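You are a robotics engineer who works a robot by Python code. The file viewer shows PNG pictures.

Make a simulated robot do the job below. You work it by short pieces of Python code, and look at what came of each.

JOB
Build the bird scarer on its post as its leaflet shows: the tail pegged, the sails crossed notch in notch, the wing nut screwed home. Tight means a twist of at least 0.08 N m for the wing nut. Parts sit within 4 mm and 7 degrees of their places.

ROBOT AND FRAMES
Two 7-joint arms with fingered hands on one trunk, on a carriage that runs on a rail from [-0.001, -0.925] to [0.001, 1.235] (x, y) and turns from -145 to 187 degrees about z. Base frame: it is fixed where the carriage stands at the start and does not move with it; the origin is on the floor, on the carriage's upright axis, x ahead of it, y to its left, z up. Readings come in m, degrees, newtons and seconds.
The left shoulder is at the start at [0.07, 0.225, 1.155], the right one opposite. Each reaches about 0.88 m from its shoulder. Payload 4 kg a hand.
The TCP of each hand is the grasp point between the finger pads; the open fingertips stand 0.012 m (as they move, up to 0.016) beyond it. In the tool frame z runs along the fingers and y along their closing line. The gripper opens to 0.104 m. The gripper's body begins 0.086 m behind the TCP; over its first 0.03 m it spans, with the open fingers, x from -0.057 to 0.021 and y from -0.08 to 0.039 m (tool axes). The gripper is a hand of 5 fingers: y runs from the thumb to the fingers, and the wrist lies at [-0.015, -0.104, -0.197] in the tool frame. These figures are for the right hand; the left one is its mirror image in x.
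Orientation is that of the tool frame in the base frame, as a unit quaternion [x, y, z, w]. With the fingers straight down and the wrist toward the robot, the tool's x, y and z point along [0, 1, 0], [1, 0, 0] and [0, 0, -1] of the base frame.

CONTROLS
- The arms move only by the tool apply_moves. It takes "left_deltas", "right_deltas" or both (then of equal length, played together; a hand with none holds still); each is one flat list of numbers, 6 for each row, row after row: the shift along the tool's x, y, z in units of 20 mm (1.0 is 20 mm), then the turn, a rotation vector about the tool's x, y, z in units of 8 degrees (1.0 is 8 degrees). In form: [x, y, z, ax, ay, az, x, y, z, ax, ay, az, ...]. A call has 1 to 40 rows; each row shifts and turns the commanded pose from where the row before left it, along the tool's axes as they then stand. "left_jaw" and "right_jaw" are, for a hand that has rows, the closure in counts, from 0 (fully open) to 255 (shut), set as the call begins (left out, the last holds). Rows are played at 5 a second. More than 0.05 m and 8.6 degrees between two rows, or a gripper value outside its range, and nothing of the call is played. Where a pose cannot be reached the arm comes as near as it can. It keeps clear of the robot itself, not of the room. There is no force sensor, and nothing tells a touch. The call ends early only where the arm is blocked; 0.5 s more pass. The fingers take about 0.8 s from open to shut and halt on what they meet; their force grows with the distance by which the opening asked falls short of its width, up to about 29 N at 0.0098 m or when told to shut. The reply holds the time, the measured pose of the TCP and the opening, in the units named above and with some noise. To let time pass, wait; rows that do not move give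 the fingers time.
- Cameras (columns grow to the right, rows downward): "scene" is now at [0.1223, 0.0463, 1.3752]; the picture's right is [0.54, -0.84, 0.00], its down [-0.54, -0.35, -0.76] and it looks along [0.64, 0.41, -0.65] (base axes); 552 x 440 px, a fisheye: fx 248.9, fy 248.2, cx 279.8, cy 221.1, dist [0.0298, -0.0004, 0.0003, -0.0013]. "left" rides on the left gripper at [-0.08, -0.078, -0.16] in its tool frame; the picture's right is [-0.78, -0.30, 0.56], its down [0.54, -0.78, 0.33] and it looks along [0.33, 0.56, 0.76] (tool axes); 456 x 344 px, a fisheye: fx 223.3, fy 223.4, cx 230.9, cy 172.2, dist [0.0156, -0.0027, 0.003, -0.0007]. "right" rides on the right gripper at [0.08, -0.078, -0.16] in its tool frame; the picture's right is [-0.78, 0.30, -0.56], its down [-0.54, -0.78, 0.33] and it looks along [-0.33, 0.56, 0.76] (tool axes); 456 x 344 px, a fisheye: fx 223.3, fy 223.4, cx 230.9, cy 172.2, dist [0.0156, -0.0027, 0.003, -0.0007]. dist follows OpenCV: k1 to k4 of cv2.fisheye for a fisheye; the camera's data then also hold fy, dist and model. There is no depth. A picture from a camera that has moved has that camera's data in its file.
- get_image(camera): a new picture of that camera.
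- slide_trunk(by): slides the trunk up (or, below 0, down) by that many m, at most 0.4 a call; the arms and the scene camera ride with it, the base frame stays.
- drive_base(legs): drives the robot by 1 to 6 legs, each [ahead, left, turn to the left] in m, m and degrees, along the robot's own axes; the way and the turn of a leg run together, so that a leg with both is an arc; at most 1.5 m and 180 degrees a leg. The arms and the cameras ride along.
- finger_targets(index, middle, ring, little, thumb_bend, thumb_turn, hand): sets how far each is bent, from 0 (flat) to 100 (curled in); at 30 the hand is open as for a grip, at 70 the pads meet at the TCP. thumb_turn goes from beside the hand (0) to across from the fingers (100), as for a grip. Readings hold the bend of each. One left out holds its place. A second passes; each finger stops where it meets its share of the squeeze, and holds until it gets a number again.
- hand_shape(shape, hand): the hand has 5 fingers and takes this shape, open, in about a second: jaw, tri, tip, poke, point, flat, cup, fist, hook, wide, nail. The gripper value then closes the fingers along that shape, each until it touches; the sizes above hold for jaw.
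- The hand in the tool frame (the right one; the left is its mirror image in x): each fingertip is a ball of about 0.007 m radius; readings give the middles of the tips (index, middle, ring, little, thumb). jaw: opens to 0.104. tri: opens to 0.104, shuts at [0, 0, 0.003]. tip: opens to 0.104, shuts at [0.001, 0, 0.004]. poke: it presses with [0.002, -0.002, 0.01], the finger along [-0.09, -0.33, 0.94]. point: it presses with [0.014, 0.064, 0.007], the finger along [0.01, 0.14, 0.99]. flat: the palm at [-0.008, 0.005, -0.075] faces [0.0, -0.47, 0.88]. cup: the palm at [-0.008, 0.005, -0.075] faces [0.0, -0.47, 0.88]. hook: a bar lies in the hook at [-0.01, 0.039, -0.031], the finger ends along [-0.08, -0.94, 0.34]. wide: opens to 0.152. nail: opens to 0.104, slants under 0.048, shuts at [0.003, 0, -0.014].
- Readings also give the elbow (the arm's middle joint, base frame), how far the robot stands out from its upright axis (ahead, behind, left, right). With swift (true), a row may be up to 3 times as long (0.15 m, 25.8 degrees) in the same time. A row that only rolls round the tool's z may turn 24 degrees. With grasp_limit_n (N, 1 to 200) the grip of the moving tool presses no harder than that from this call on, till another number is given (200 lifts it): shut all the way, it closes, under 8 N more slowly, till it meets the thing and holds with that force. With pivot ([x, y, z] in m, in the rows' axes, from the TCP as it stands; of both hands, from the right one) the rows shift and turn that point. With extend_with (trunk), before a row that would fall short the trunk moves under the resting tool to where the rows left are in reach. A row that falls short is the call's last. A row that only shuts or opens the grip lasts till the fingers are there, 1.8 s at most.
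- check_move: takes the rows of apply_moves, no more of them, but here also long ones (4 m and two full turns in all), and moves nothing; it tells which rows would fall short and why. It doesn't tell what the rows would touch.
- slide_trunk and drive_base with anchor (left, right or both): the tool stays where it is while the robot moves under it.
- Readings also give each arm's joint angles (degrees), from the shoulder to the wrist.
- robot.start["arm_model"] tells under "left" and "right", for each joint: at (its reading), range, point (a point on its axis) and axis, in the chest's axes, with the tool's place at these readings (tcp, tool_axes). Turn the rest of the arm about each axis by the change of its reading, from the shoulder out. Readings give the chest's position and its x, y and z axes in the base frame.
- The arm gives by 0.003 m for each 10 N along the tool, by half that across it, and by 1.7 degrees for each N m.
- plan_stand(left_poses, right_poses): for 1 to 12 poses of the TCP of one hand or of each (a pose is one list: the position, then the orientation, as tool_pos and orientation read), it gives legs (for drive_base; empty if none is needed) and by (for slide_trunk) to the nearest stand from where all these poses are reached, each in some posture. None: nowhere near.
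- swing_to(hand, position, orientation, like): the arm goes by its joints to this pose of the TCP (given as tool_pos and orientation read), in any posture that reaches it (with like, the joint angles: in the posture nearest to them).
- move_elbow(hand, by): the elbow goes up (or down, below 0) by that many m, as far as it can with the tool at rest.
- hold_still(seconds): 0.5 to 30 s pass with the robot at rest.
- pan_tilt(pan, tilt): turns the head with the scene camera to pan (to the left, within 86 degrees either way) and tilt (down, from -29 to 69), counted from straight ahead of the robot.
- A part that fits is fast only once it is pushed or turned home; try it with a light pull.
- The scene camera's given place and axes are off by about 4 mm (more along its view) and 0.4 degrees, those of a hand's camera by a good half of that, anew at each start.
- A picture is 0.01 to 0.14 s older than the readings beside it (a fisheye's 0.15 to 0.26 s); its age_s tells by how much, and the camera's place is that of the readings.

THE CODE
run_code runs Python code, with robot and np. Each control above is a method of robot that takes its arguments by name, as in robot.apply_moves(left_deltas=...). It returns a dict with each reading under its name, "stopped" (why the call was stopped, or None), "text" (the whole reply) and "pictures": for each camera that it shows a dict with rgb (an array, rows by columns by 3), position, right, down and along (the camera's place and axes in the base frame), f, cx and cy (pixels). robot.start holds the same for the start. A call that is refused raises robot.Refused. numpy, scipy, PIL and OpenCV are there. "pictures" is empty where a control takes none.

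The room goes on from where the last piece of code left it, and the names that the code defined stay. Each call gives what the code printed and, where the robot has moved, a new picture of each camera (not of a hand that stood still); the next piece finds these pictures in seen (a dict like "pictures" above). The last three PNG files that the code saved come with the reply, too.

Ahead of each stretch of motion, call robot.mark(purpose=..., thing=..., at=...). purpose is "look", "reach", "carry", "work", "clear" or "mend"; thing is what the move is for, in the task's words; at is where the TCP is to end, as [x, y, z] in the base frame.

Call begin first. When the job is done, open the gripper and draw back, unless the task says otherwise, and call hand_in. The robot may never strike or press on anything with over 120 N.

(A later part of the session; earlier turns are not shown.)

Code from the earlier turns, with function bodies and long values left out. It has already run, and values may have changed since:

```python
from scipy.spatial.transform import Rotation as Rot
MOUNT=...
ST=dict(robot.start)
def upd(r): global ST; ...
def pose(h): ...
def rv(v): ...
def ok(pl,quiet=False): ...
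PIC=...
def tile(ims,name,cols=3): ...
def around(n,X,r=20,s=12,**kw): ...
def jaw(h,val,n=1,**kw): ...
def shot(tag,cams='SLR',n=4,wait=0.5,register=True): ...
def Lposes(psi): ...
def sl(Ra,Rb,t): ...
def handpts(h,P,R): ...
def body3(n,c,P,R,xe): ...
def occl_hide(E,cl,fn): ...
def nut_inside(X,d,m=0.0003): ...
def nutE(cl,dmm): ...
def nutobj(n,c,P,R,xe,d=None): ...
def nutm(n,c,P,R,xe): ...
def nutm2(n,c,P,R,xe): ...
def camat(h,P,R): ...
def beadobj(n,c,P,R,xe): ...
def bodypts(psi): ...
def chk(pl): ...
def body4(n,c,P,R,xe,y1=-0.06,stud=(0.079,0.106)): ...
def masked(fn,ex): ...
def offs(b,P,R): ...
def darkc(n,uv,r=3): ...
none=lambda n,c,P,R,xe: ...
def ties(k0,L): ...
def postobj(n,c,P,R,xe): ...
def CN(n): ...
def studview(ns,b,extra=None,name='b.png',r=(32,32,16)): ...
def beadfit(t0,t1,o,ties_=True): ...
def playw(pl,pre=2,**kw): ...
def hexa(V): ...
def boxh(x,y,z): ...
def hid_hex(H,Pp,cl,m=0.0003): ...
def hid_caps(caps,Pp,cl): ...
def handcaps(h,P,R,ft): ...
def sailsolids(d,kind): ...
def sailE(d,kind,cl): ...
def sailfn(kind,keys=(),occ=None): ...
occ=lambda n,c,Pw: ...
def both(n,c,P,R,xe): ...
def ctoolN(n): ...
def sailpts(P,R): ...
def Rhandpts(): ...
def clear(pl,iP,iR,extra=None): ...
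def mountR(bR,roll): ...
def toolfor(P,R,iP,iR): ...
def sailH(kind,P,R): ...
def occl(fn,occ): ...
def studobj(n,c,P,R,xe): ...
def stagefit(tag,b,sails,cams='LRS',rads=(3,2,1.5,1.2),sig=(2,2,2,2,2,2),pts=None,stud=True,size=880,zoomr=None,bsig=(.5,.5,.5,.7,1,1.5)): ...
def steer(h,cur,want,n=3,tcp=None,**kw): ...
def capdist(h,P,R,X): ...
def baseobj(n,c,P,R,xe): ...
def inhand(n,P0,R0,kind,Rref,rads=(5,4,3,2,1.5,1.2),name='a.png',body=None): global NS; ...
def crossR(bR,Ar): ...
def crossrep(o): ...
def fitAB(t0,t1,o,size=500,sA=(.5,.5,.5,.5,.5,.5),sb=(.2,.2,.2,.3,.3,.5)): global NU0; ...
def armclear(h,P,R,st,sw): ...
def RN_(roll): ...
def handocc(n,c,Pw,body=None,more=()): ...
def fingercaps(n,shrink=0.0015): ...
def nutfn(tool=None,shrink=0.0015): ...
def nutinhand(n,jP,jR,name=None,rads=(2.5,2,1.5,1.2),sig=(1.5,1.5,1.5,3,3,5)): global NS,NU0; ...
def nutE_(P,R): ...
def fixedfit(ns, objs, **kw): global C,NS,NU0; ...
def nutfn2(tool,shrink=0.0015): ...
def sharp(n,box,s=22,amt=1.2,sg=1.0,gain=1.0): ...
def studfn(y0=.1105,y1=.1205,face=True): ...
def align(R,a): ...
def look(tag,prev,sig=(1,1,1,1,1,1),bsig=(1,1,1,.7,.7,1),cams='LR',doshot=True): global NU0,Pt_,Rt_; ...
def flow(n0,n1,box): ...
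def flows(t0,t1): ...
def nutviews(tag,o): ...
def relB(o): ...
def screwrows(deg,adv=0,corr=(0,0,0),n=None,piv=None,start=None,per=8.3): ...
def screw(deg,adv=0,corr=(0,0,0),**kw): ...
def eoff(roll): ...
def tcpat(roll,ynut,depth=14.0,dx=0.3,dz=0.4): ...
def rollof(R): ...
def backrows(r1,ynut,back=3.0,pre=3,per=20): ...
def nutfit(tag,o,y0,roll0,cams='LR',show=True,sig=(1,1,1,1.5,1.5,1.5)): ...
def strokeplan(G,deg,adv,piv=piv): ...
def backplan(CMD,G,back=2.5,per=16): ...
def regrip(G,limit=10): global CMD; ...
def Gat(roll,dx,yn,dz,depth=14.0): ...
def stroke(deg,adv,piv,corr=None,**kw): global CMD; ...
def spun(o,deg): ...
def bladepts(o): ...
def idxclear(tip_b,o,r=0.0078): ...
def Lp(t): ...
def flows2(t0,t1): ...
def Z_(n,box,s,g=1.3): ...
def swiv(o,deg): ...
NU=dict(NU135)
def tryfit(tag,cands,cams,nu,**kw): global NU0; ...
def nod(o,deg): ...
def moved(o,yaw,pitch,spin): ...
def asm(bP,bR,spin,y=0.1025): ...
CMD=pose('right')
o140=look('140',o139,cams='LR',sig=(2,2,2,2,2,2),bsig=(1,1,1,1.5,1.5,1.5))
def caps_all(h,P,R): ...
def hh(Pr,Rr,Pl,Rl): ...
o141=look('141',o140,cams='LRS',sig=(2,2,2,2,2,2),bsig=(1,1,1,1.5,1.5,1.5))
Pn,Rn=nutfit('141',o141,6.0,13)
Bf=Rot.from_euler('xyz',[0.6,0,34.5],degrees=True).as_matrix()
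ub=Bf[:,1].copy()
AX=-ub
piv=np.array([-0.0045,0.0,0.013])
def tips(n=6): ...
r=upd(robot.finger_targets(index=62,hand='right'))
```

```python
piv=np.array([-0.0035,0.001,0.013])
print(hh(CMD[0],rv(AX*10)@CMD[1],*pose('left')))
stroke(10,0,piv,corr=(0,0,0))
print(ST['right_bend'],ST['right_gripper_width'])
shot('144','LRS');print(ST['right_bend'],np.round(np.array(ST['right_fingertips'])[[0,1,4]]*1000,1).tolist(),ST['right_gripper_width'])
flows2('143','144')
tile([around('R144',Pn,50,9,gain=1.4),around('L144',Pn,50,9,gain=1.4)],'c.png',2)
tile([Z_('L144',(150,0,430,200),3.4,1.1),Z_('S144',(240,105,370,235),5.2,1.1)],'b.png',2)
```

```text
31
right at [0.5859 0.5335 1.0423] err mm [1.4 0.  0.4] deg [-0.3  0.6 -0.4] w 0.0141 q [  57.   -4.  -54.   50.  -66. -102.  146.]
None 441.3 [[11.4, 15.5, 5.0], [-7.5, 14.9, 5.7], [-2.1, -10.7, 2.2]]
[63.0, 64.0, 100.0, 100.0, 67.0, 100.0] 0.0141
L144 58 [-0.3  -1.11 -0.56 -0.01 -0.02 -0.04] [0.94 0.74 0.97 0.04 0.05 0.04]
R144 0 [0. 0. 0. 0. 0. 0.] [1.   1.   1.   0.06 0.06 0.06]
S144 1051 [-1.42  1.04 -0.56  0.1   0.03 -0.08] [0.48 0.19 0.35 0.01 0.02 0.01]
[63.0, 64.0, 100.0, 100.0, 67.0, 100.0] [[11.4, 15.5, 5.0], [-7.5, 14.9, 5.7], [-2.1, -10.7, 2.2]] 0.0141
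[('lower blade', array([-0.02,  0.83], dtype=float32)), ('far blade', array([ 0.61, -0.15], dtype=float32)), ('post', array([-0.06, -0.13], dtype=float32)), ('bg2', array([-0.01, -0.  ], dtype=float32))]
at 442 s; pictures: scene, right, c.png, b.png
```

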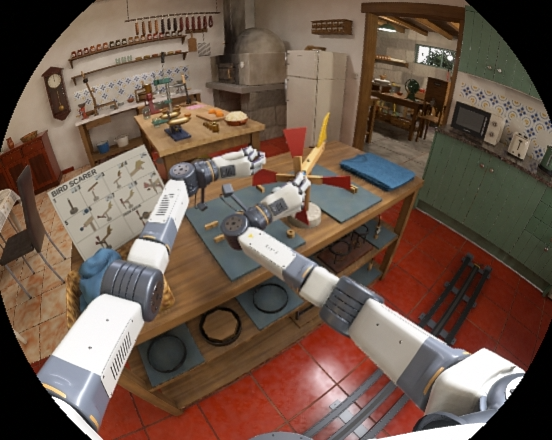

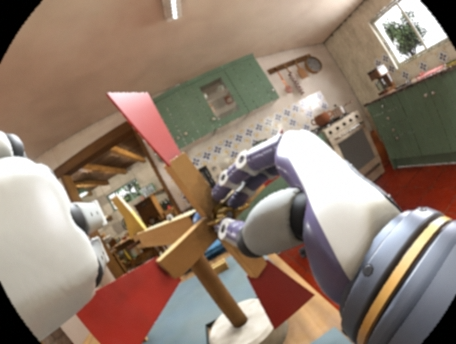

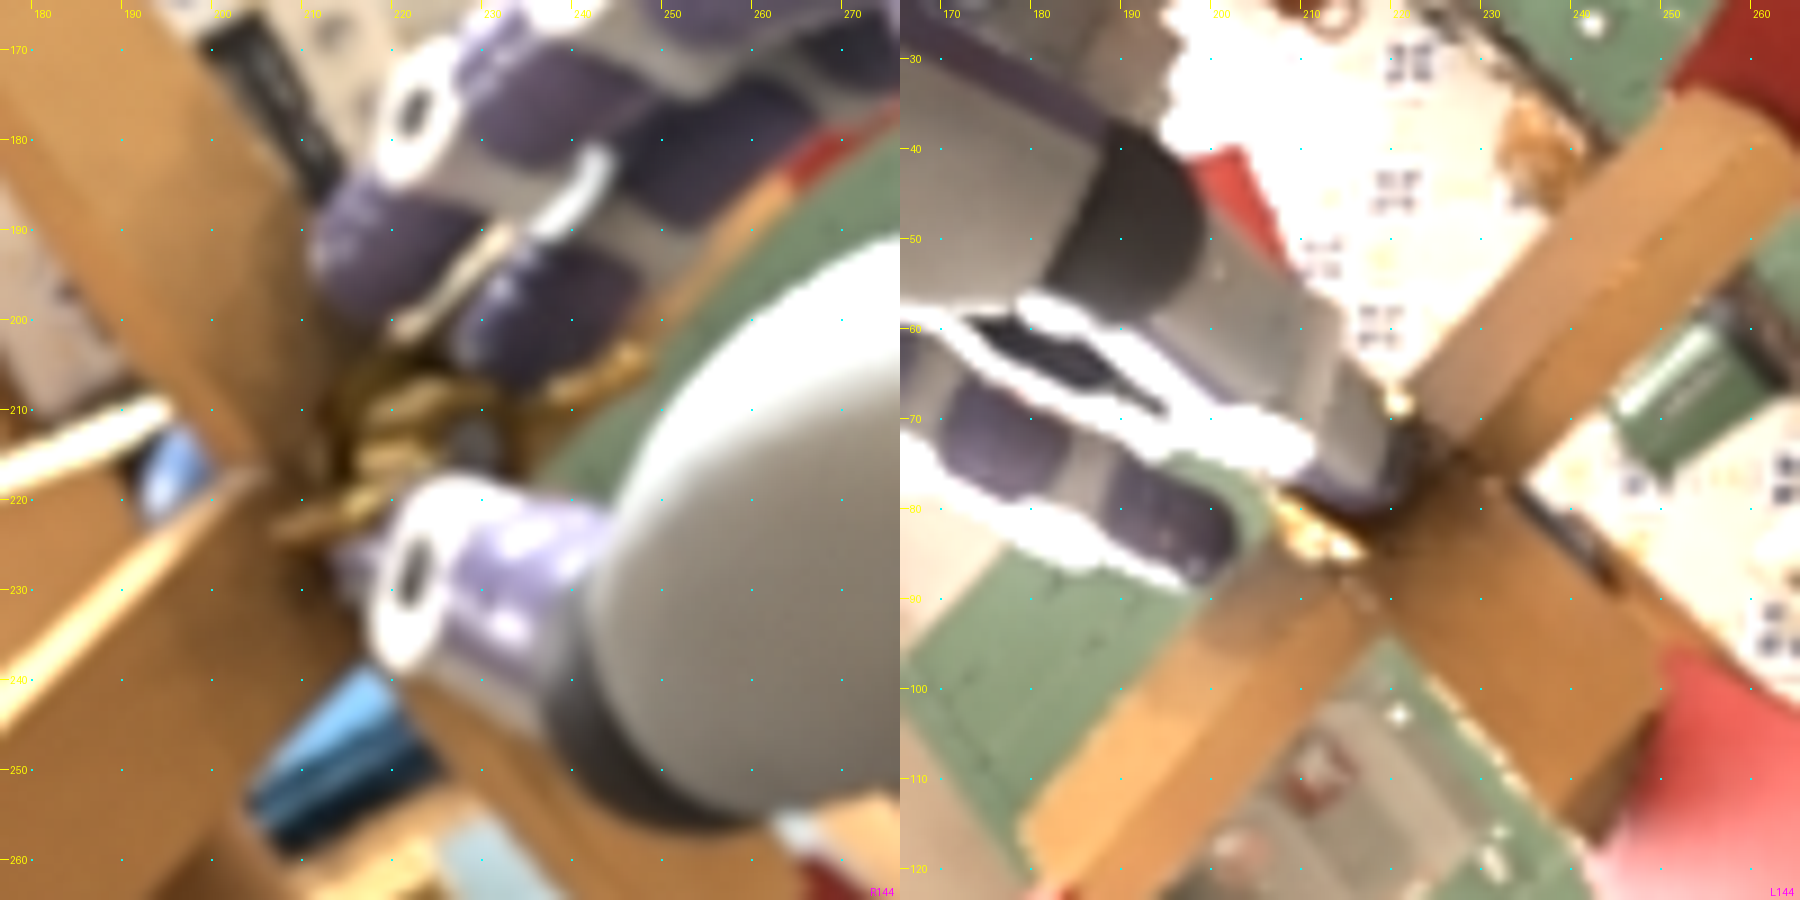

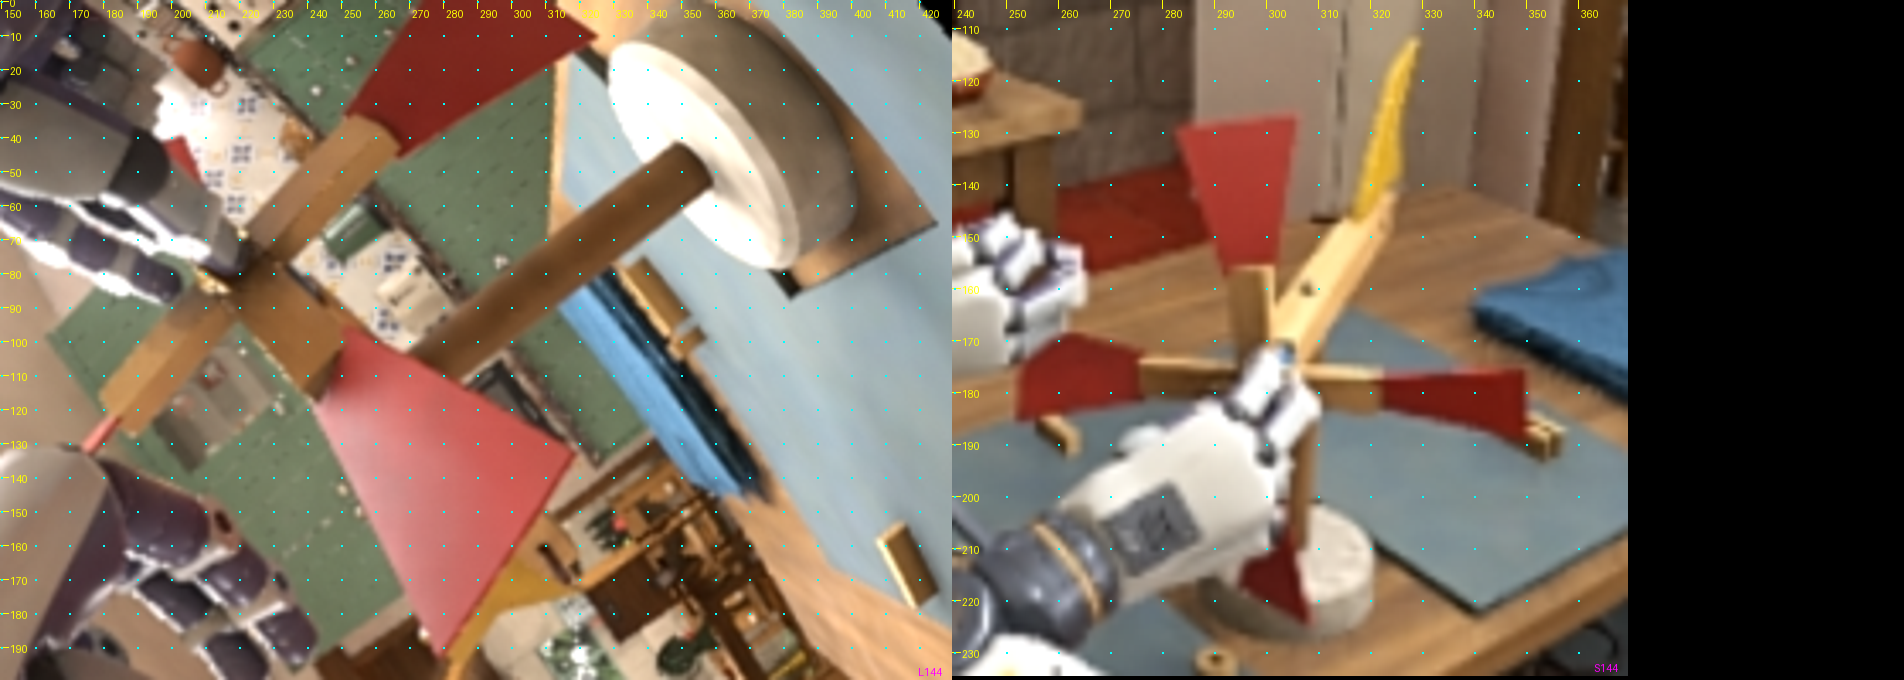

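```python
res={}
prev=o141
for tg,r0 in (('142',12),('143',13),('144',15)):
    nu={k[0]:v for k,v in NU.items()}
    if tg=='142':
        A=o141[1];bR=Rot.from_euler('xyz',[0.6,-1.5,34.0],degrees=True).as_matrix()
        pre=asm(o141[2][0]-bR@[0,.104,0],bR,9.5,y=.104)
    else: pre=[x[:2] for x in prev[:3]]
    o=tryfit(tg,[pre],'LRS',nu,rads=(3,2,1.5,1.2),sig=(1.5,1.5,1.5,1.5,1.5,1.5),bsig=(2,2,1,1.5,1.5,1.5));res[tg]=(o,dict(NU));prev=o
    Pn,Rn=nutfit(tg,o,6.0,r0);print('tool roll',round(rollof(Rot.from_quat(PIC['R'+tg]['st']['right_orientation']).as_matrix()),1));print()
o144=prev
```

```text
L142 202 / 217 med 0.23;  R142 256 / 274 med 0.23;  S142 291 / 303 med 0.17;
 nuis {'L142': [-0.5, -5.0, 1.5, -0.2, 0.2, 0.9], 'R142': [4.5, -4.9, -0.2, -0.0, -0.2, 0.1], 'S142': [2.0, -0.5, -0.0, -0.0, -0.0, 0.0]}
 pose [0.6484 0.4298 1.0345] [ 0.4  -2.05 34.13] []
 pose [0.5903 0.5164 1.0349] [-91.43   7.01  33.55] []
 pose [0.589  0.5177 1.0348] [-81.07 -82.81  25.42] []
 pose [0.6469 0.4342 0.824 ] [0.03 0.03 0.  ] [-0.4]
sail 0 centre in body mm [  0.57 104.3   -0.34] normal lean x,z [ 0.35 -1.83] long axis deg -9.06 world -7.01
sail 1 centre in body mm [  0.25 106.09  -0.48] normal lean x,z [-0.11  0.72] long axis deg 80.85 world 82.81
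  L142 60 / 68 med 0.55;  R142 50 / 57 med 0.55;
 nuis {'L142': [-0.0, -0.0, -0.0, 0.0, -0.0, 0.0], 'R142': [-0.0, 0.0, 0.1, -0.0, -0.0, -0.0]}
 pose [0.5854 0.5223 1.0368] [-91.83 -11.39  35.61] []
nut from B centre [-0.43  5.82  1.99] lean [-1.2 -2.1] wing roll 11.4 | in tool [-5.2 -0.7 16.1] [ -1.9   4.8 -38. ]
tool roll 49.4

retry
Traceback (most recent call last):
  File "code251", line 10, in <module>
    Pn,Rn=nutfit(tg,o,6.0,r0);print('tool roll',round(rollof(Rot.from_quat(PIC['R'+tg]['st']['right_orientation']).as_matrix()),1));print()
          ~~~~~~^^^^^^^^^^^^^
  File "code189", line 2, in nutfit
    Pq,Rq=ctoolN('R'+tag);b=o[0]
          ~~~~~~^^^^^^^^^
  File "code131", line 5, in ctoolN
    c=CN(n);h='left' if n[0]=='L' else 'right';p,M=MOUNT[h];x=CAL[n[0]];Mt=M@rv(x[3:]);pt=p+M@x[:3]*1e-3
  File "code119", line 3, in CN
    c=C(n);x=NU[n];Q=rv(x[3:6]);c['position']=c['position']-Q.T@(x[:3]*1e-3)
             ~~^^^
KeyError: 'R143'
at 442 s; pictures: a.png, b.png
```

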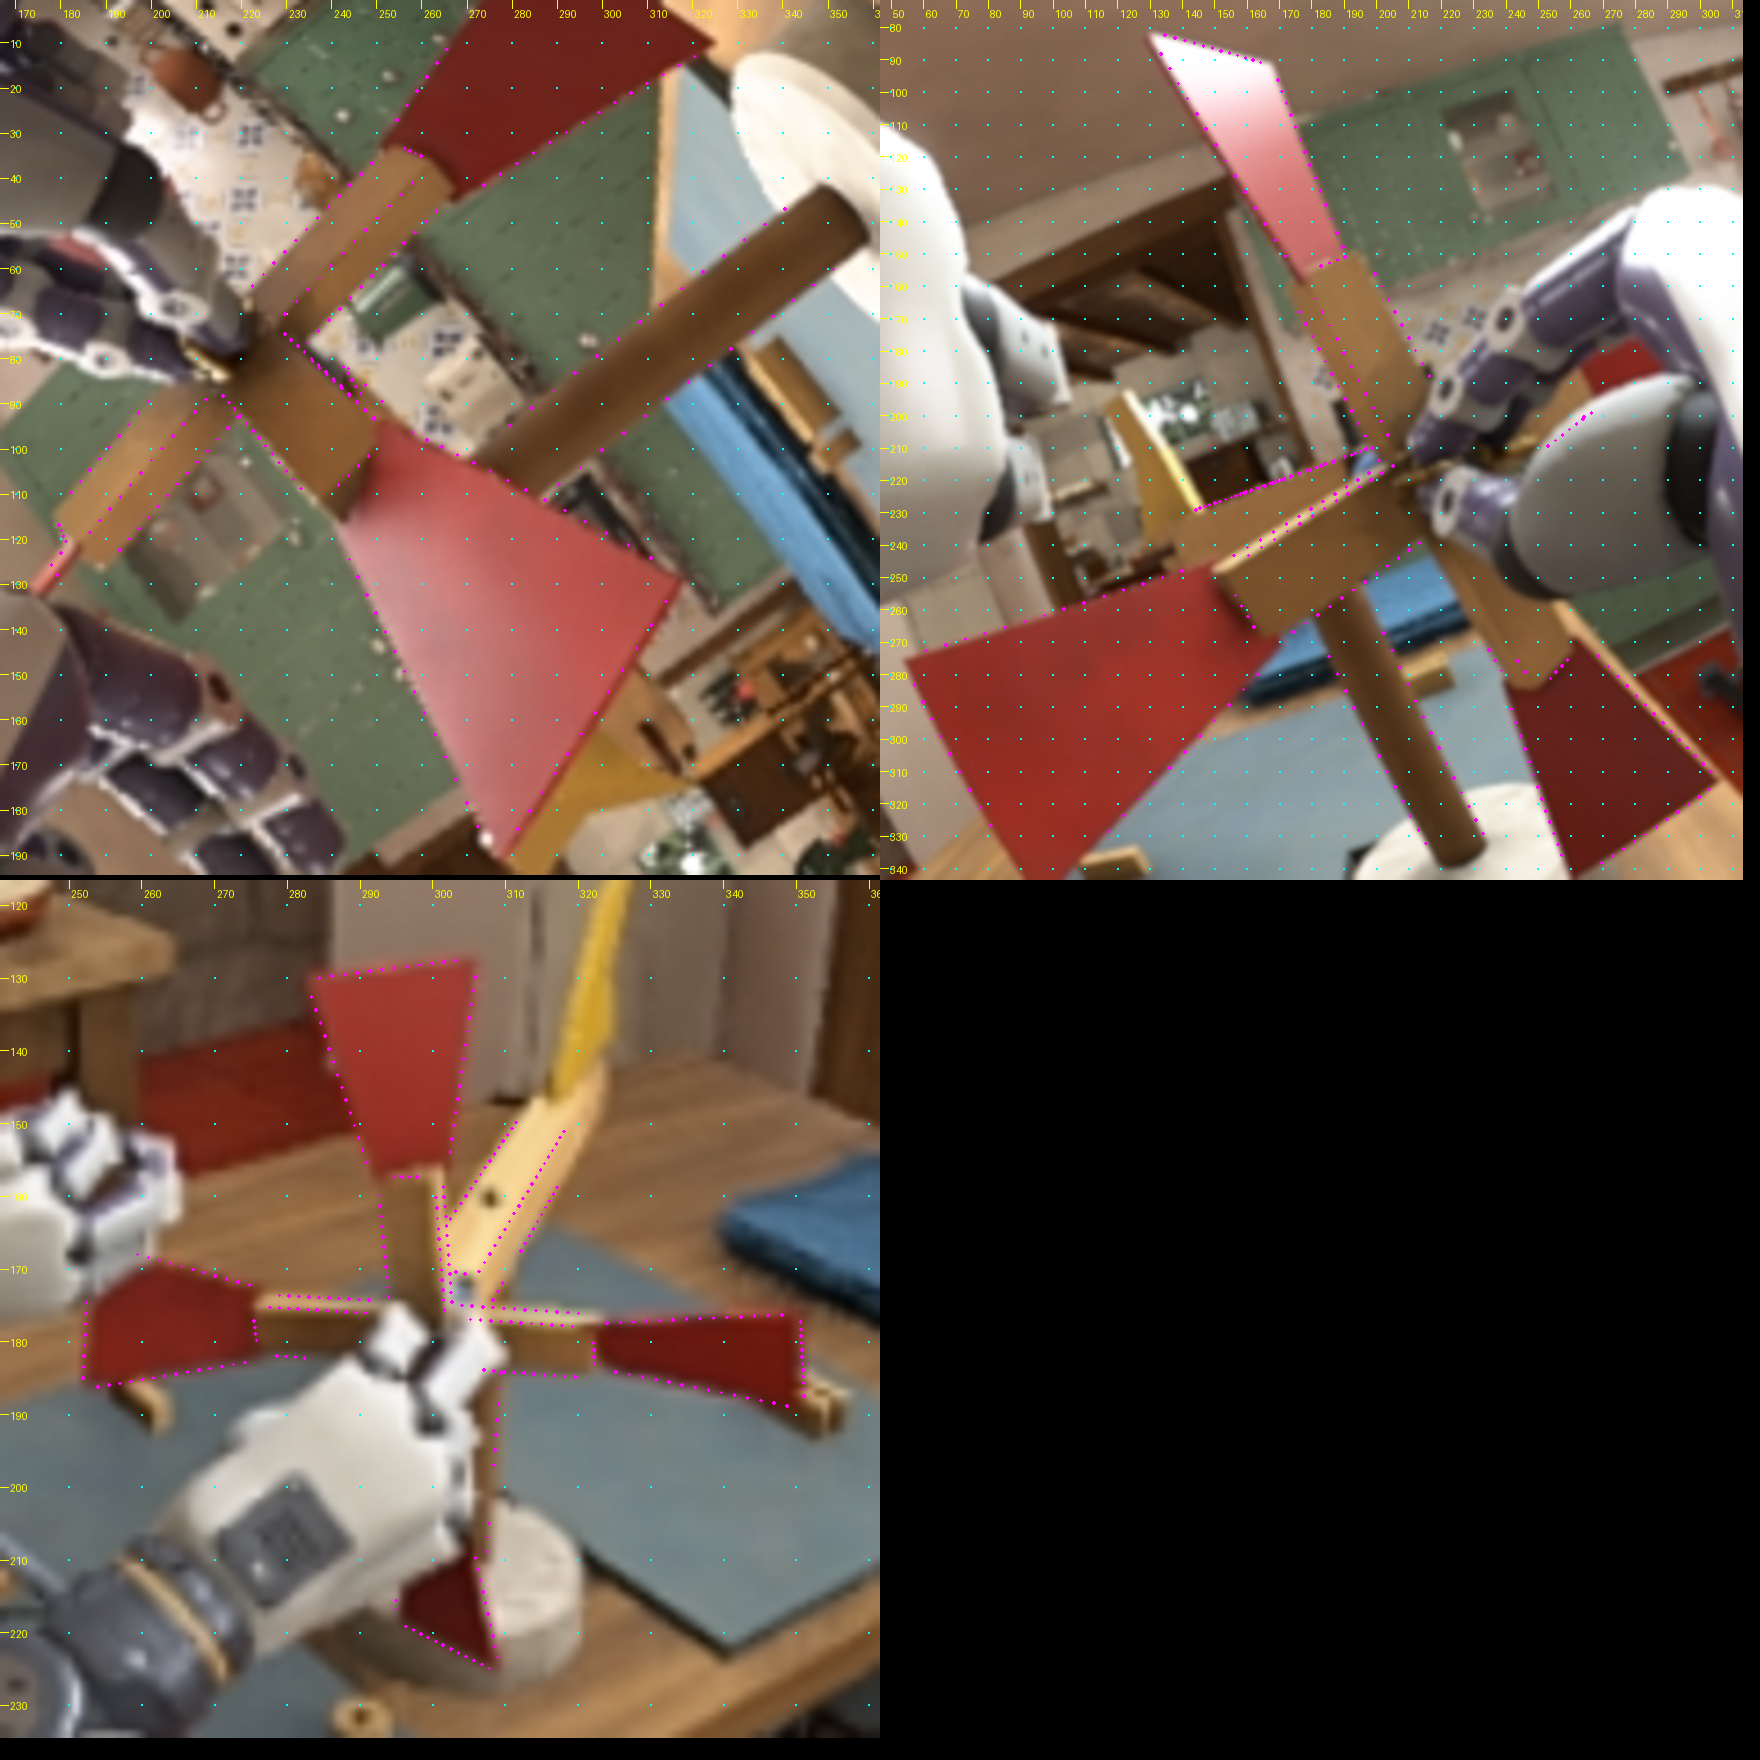

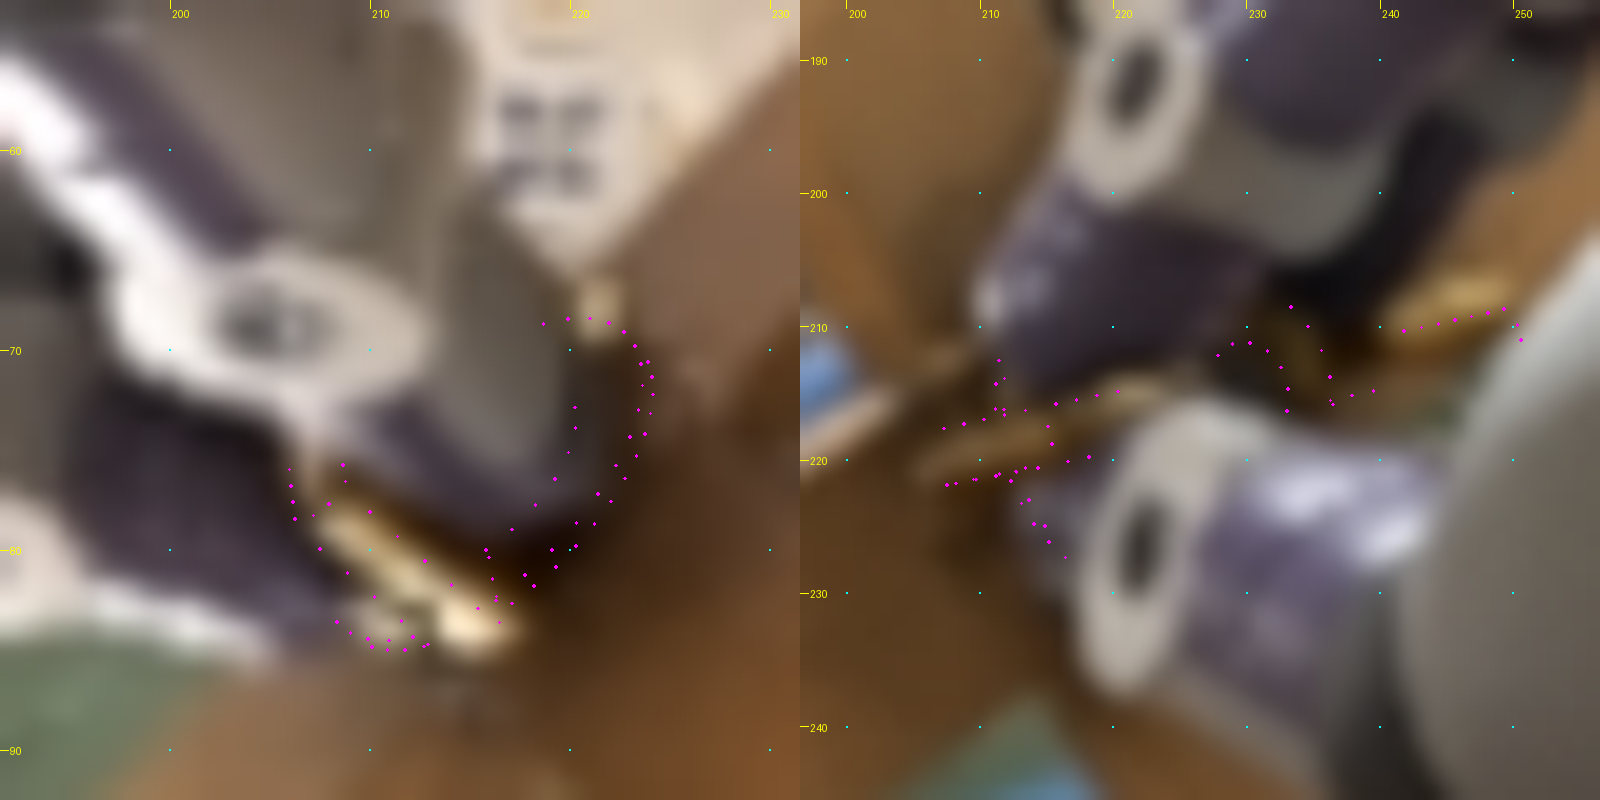

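```python
o142,NU142=res['142']
pre=[x[:2] for x in o142[:3]]
o144=tryfit('144',[pre,swiv(o142,-0.3),spun(o142,0.5),nod(o142,0.4),spun(o142,-0.5)],'LRS',NU142,rads=(3,2,1.5,1.2),sig=(1.5,1.5,1.5,1.5,1.5,1.5),bsig=(2,2,1,1.5,1.5,1.5));NU144=dict(NU)
Pn,Rn=nutfit('144',o144,6.0,13)
tile([Z_('R'+t,(195,175,265,245),9,1.6) for t in ('139','140','141','142','143','144')],'c.png',3)
```

```text
L144 201 / 216 med 0.23;  R144 246 / 259 med 0.18;  S144 290 / 305 med 0.19;
 nuis {'L144': [-0.2, -5.5, 2.5, 0.2, 0.0, 0.6], 'R144': [5.2, -4.1, -0.3, -0.1, -0.1, 0.1], 'S144': [2.0, -0.7, 0.1, -0.0, -0.0, 0.0]}
 pose [0.6483 0.4289 1.0342] [ 1.34 -0.21 34.01] []
 pose [0.5909 0.5171 1.0356] [-91.06   7.01  32.66] []
 pose [0.5896 0.5186 1.0354] [-79.72 -82.87  23.35] []
 pose [0.6466 0.4342 0.824 ] [0.04 0.01 0.  ] [-0.5]
sail 0 centre in body mm [  1.81 105.27  -1.1 ] normal lean x,z [ 1.22 -2.39] long axis deg -7.19 world -7.01
sail 1 centre in body mm [  1.51 107.18  -1.35] normal lean x,z [ 0.46 -0.07] long axis deg 82.78 world 82.87
  L144 57 / 67 med 0.51;  R144 77 / 95 med 0.42;
 nuis {'L144': [-0.0, 0.0, 0.0, -0.0, 0.0, -0.0], 'R144': [0.0, 0.0, -0.0, 0.0, -0.0, 0.0]}
 pose [0.587  0.5242 1.037 ] [-89.49 -11.71  35.38] []
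nut from B centre [1.01 6.19 1.43] lean [-1.5 -0.8] wing roll 11.7 | in tool [-4.3 -2.  15.3] [ -0.    3.9 -47.5]
at 442 s; pictures: a.png, b.png, c.png
```

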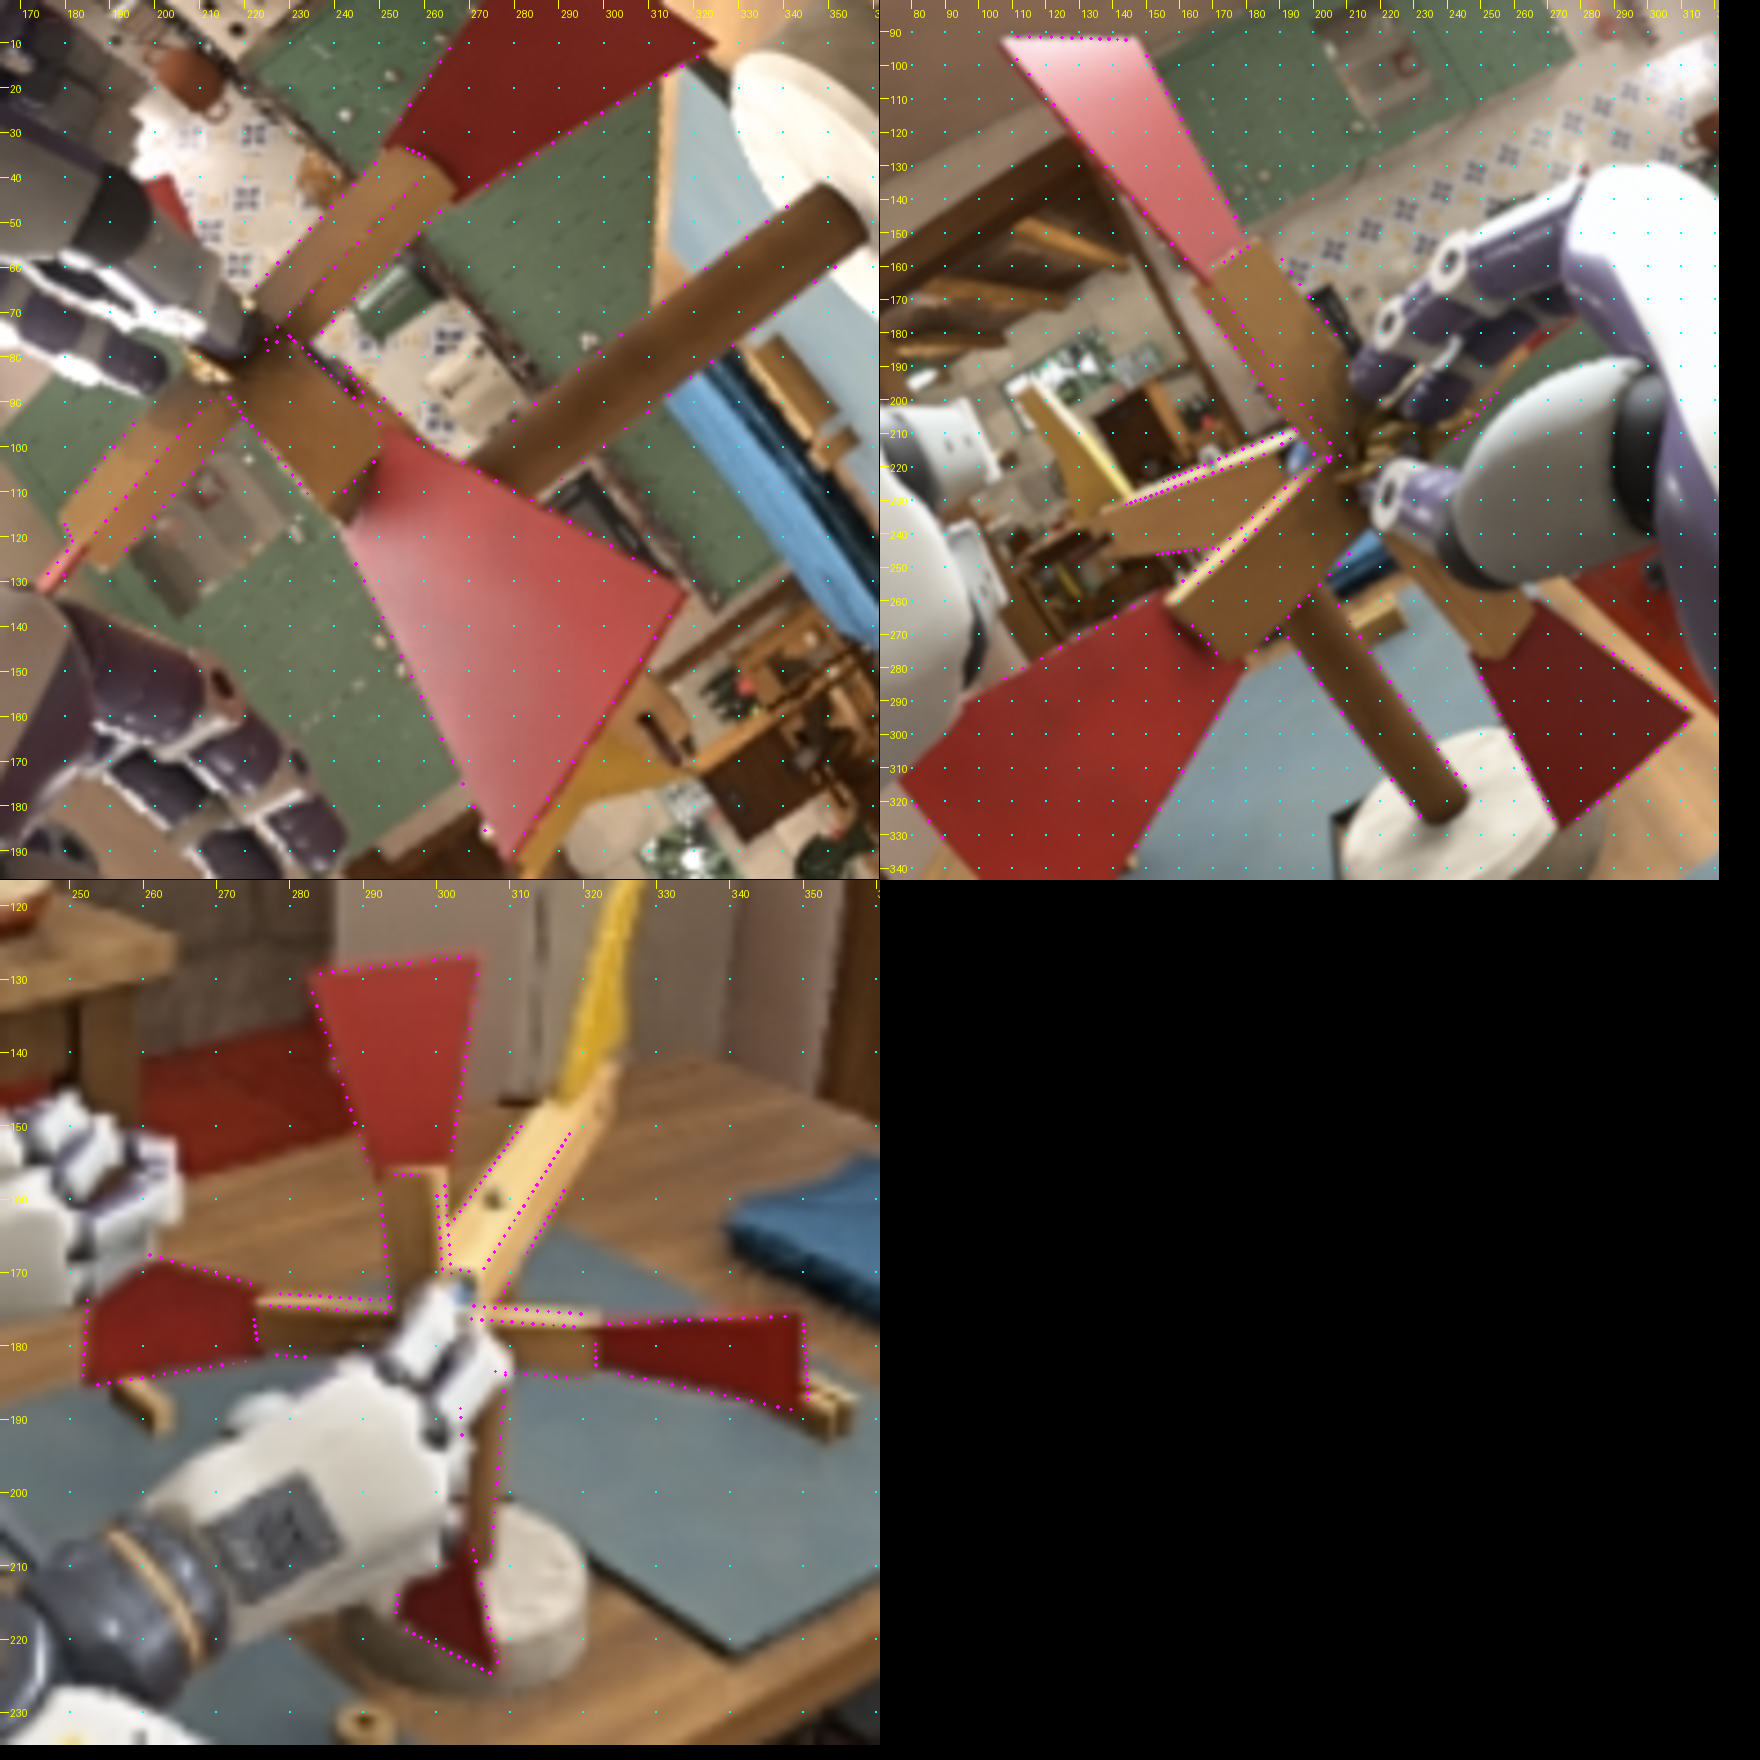

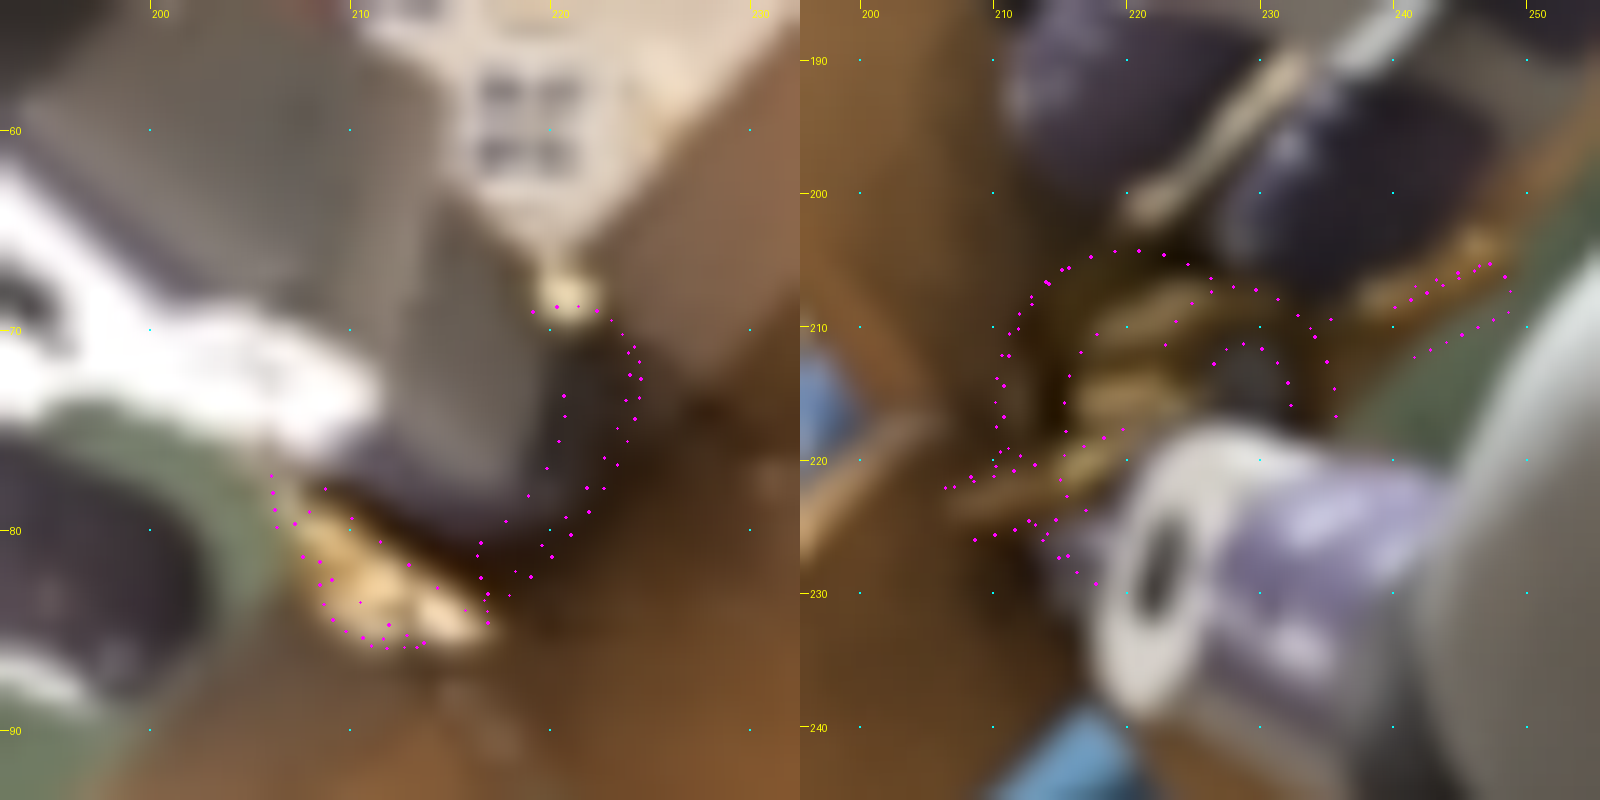

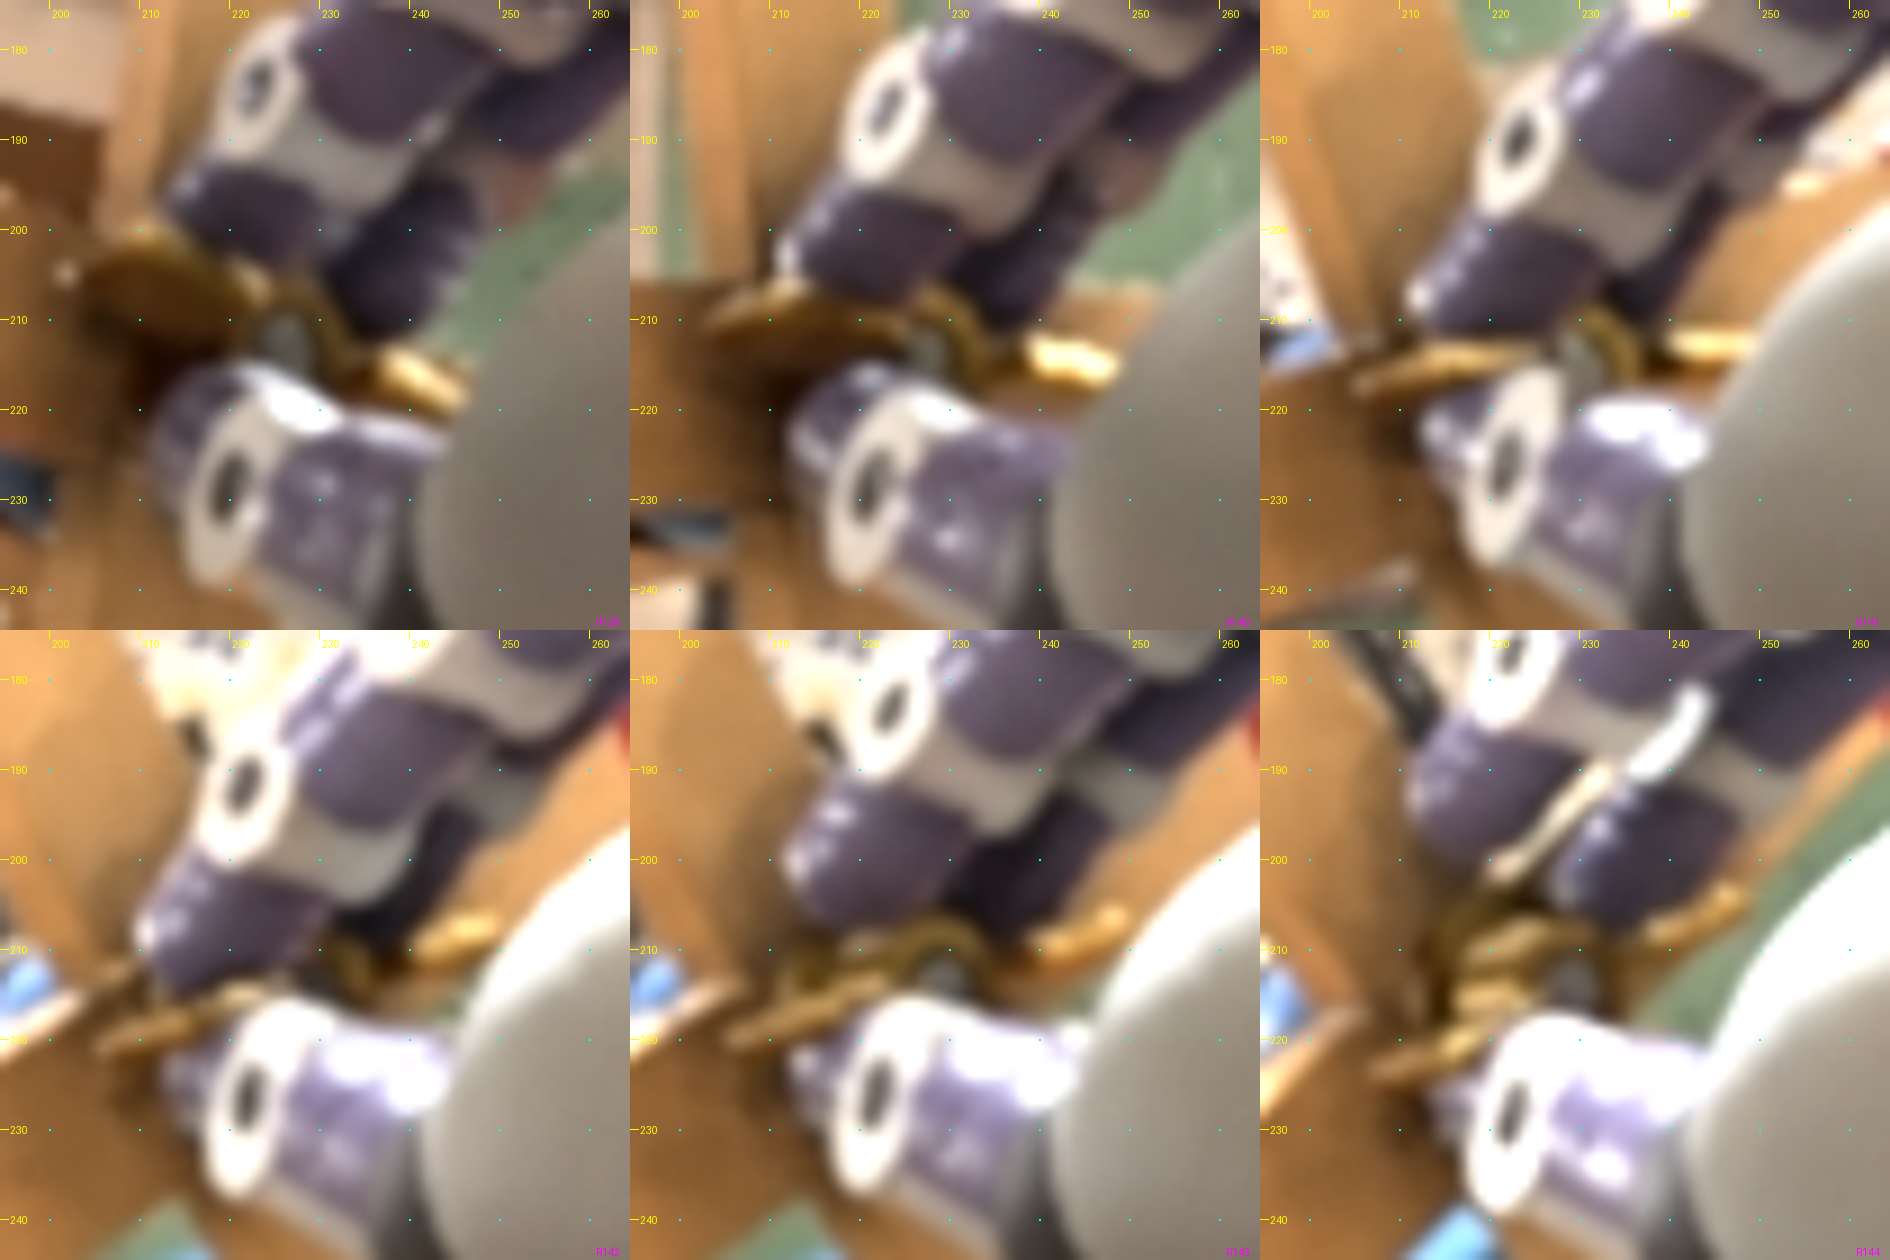

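```python
def meanpose(n=3):
    Q=[];Pp=[]
    for i in range(n):
        upd(robot.hold_still(seconds=0.5));p,R_=pose('right');Q.append(Rot.from_matrix(R_).as_quat());Pp.append(p)
    return np.mean(Pp,0),Rot.from_quat(Q).mean().as_matrix()
Ra=Rot.from_quat(PIC['R144']['st']['right_orientation']).as_matrix()
robot.mark(purpose='clear',thing='wing nut',at=pose('right')[0].tolist())
jaw('right',150,1,grasp_limit_n=5)
shot('145','LRS')
Rb=pose('right')[1];print('reading: hand sprang',np.round(Rot.from_matrix(Ra.T@Rb).as_rotvec(degrees=True),2))
import cv2
def rays(c,uv):
    K=np.array([[c['f'],0,c['cx']],[0,c.get('fy',c['f']),c['cy']],[0,0,1]]);x=cv2.fisheye.undistortPoints(uv.reshape(-1,1,2).astype(np.float64),K,np.array(c['dist'],float)).reshape(-1,2)
    d=np.c_[x,np.ones(len(x))];return d/np.linalg.norm(d,axis=1,keepdims=True)
def spring(n0,n1):
    g=[cv2.cvtColor(PIC[n]['rgb'].astype(np.uint8),cv2.COLOR_RGB2GRAY) for n in (n0,n1)]
    m=np.zeros_like(g[0]);m[20:125,170:400]=255;m[100:195,320:440]=255;m[135:200,30:140]=255
    p=cv2.goodFeaturesToTrack(g[0],200,0.01,4,mask=m);q,s,e=cv2.calcOpticalFlowPyrLK(g[0],g[1],p,None,winSize=(13,13),maxLevel=1)
    k=s.ravel()==1;a=rays(PIC[n0],p[k]);b_=rays(PIC[n1],q[k]);w=np.ones(len(a))
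    for it in range(5):
        r,_=Rot.align_vectors(a,b_,w);e=np.linalg.norm(a-r.apply(b_),axis=1)*223;w=1/(1+(e/0.15)**2)
    M=MOUNT['right'][1];print(len(a),'pts, med px',np.round(np.median(e),2),'hand turned (tool axes, deg)',np.round(M@r.as_rotvec(degrees=True),3))
spring('R144','R145')
flows2('144','145')
tile([Z_('R145',(150,140,290,280),6.5,1.3),Z_('L145',(150,0,350,200),4.55,1.2)],'c.png',2)
```

```text
right width 0.0439 [54.0, 53.0, 95.0, 97.0, 52.0, 100.0] [[8.5, 27.6, 3.6], [-9.0, 29.2, 3.4], [-24.8, -6.3, -56.3], [-37.4, -8.7, -62.7], [-0.2, -30.0, 3.0]]
L145 30 [ 0.11 -0.96 -0.31 -0.02 -0.01 -0.01] [0.98 0.95 0.98 0.04 0.05 0.05]
R145 0 [0. 0. 0. 0. 0. 0.] [1.   1.   1.   0.06 0.06 0.06]
S145 1142 [-1.39  1.33 -0.39  0.1   0.03 -0.05] [0.46 0.18 0.34 0.01 0.02 0.01]
reading: hand sprang [0.31 0.06 0.75]
200 pts, med px 0.34 hand turned (tool axes, deg) [ 0.142 -0.083  0.697]
[('lower blade', array([-0.11, -3.85], dtype=float32)), ('far blade', array([ 1.7 , -0.99], dtype=float32)), ('post', array([-0.21,  0.04], dtype=float32)), ('bg2', array([-0.14,  0.1 ], dtype=float32))]
at 444 s; pictures: scene, right, c.png
```

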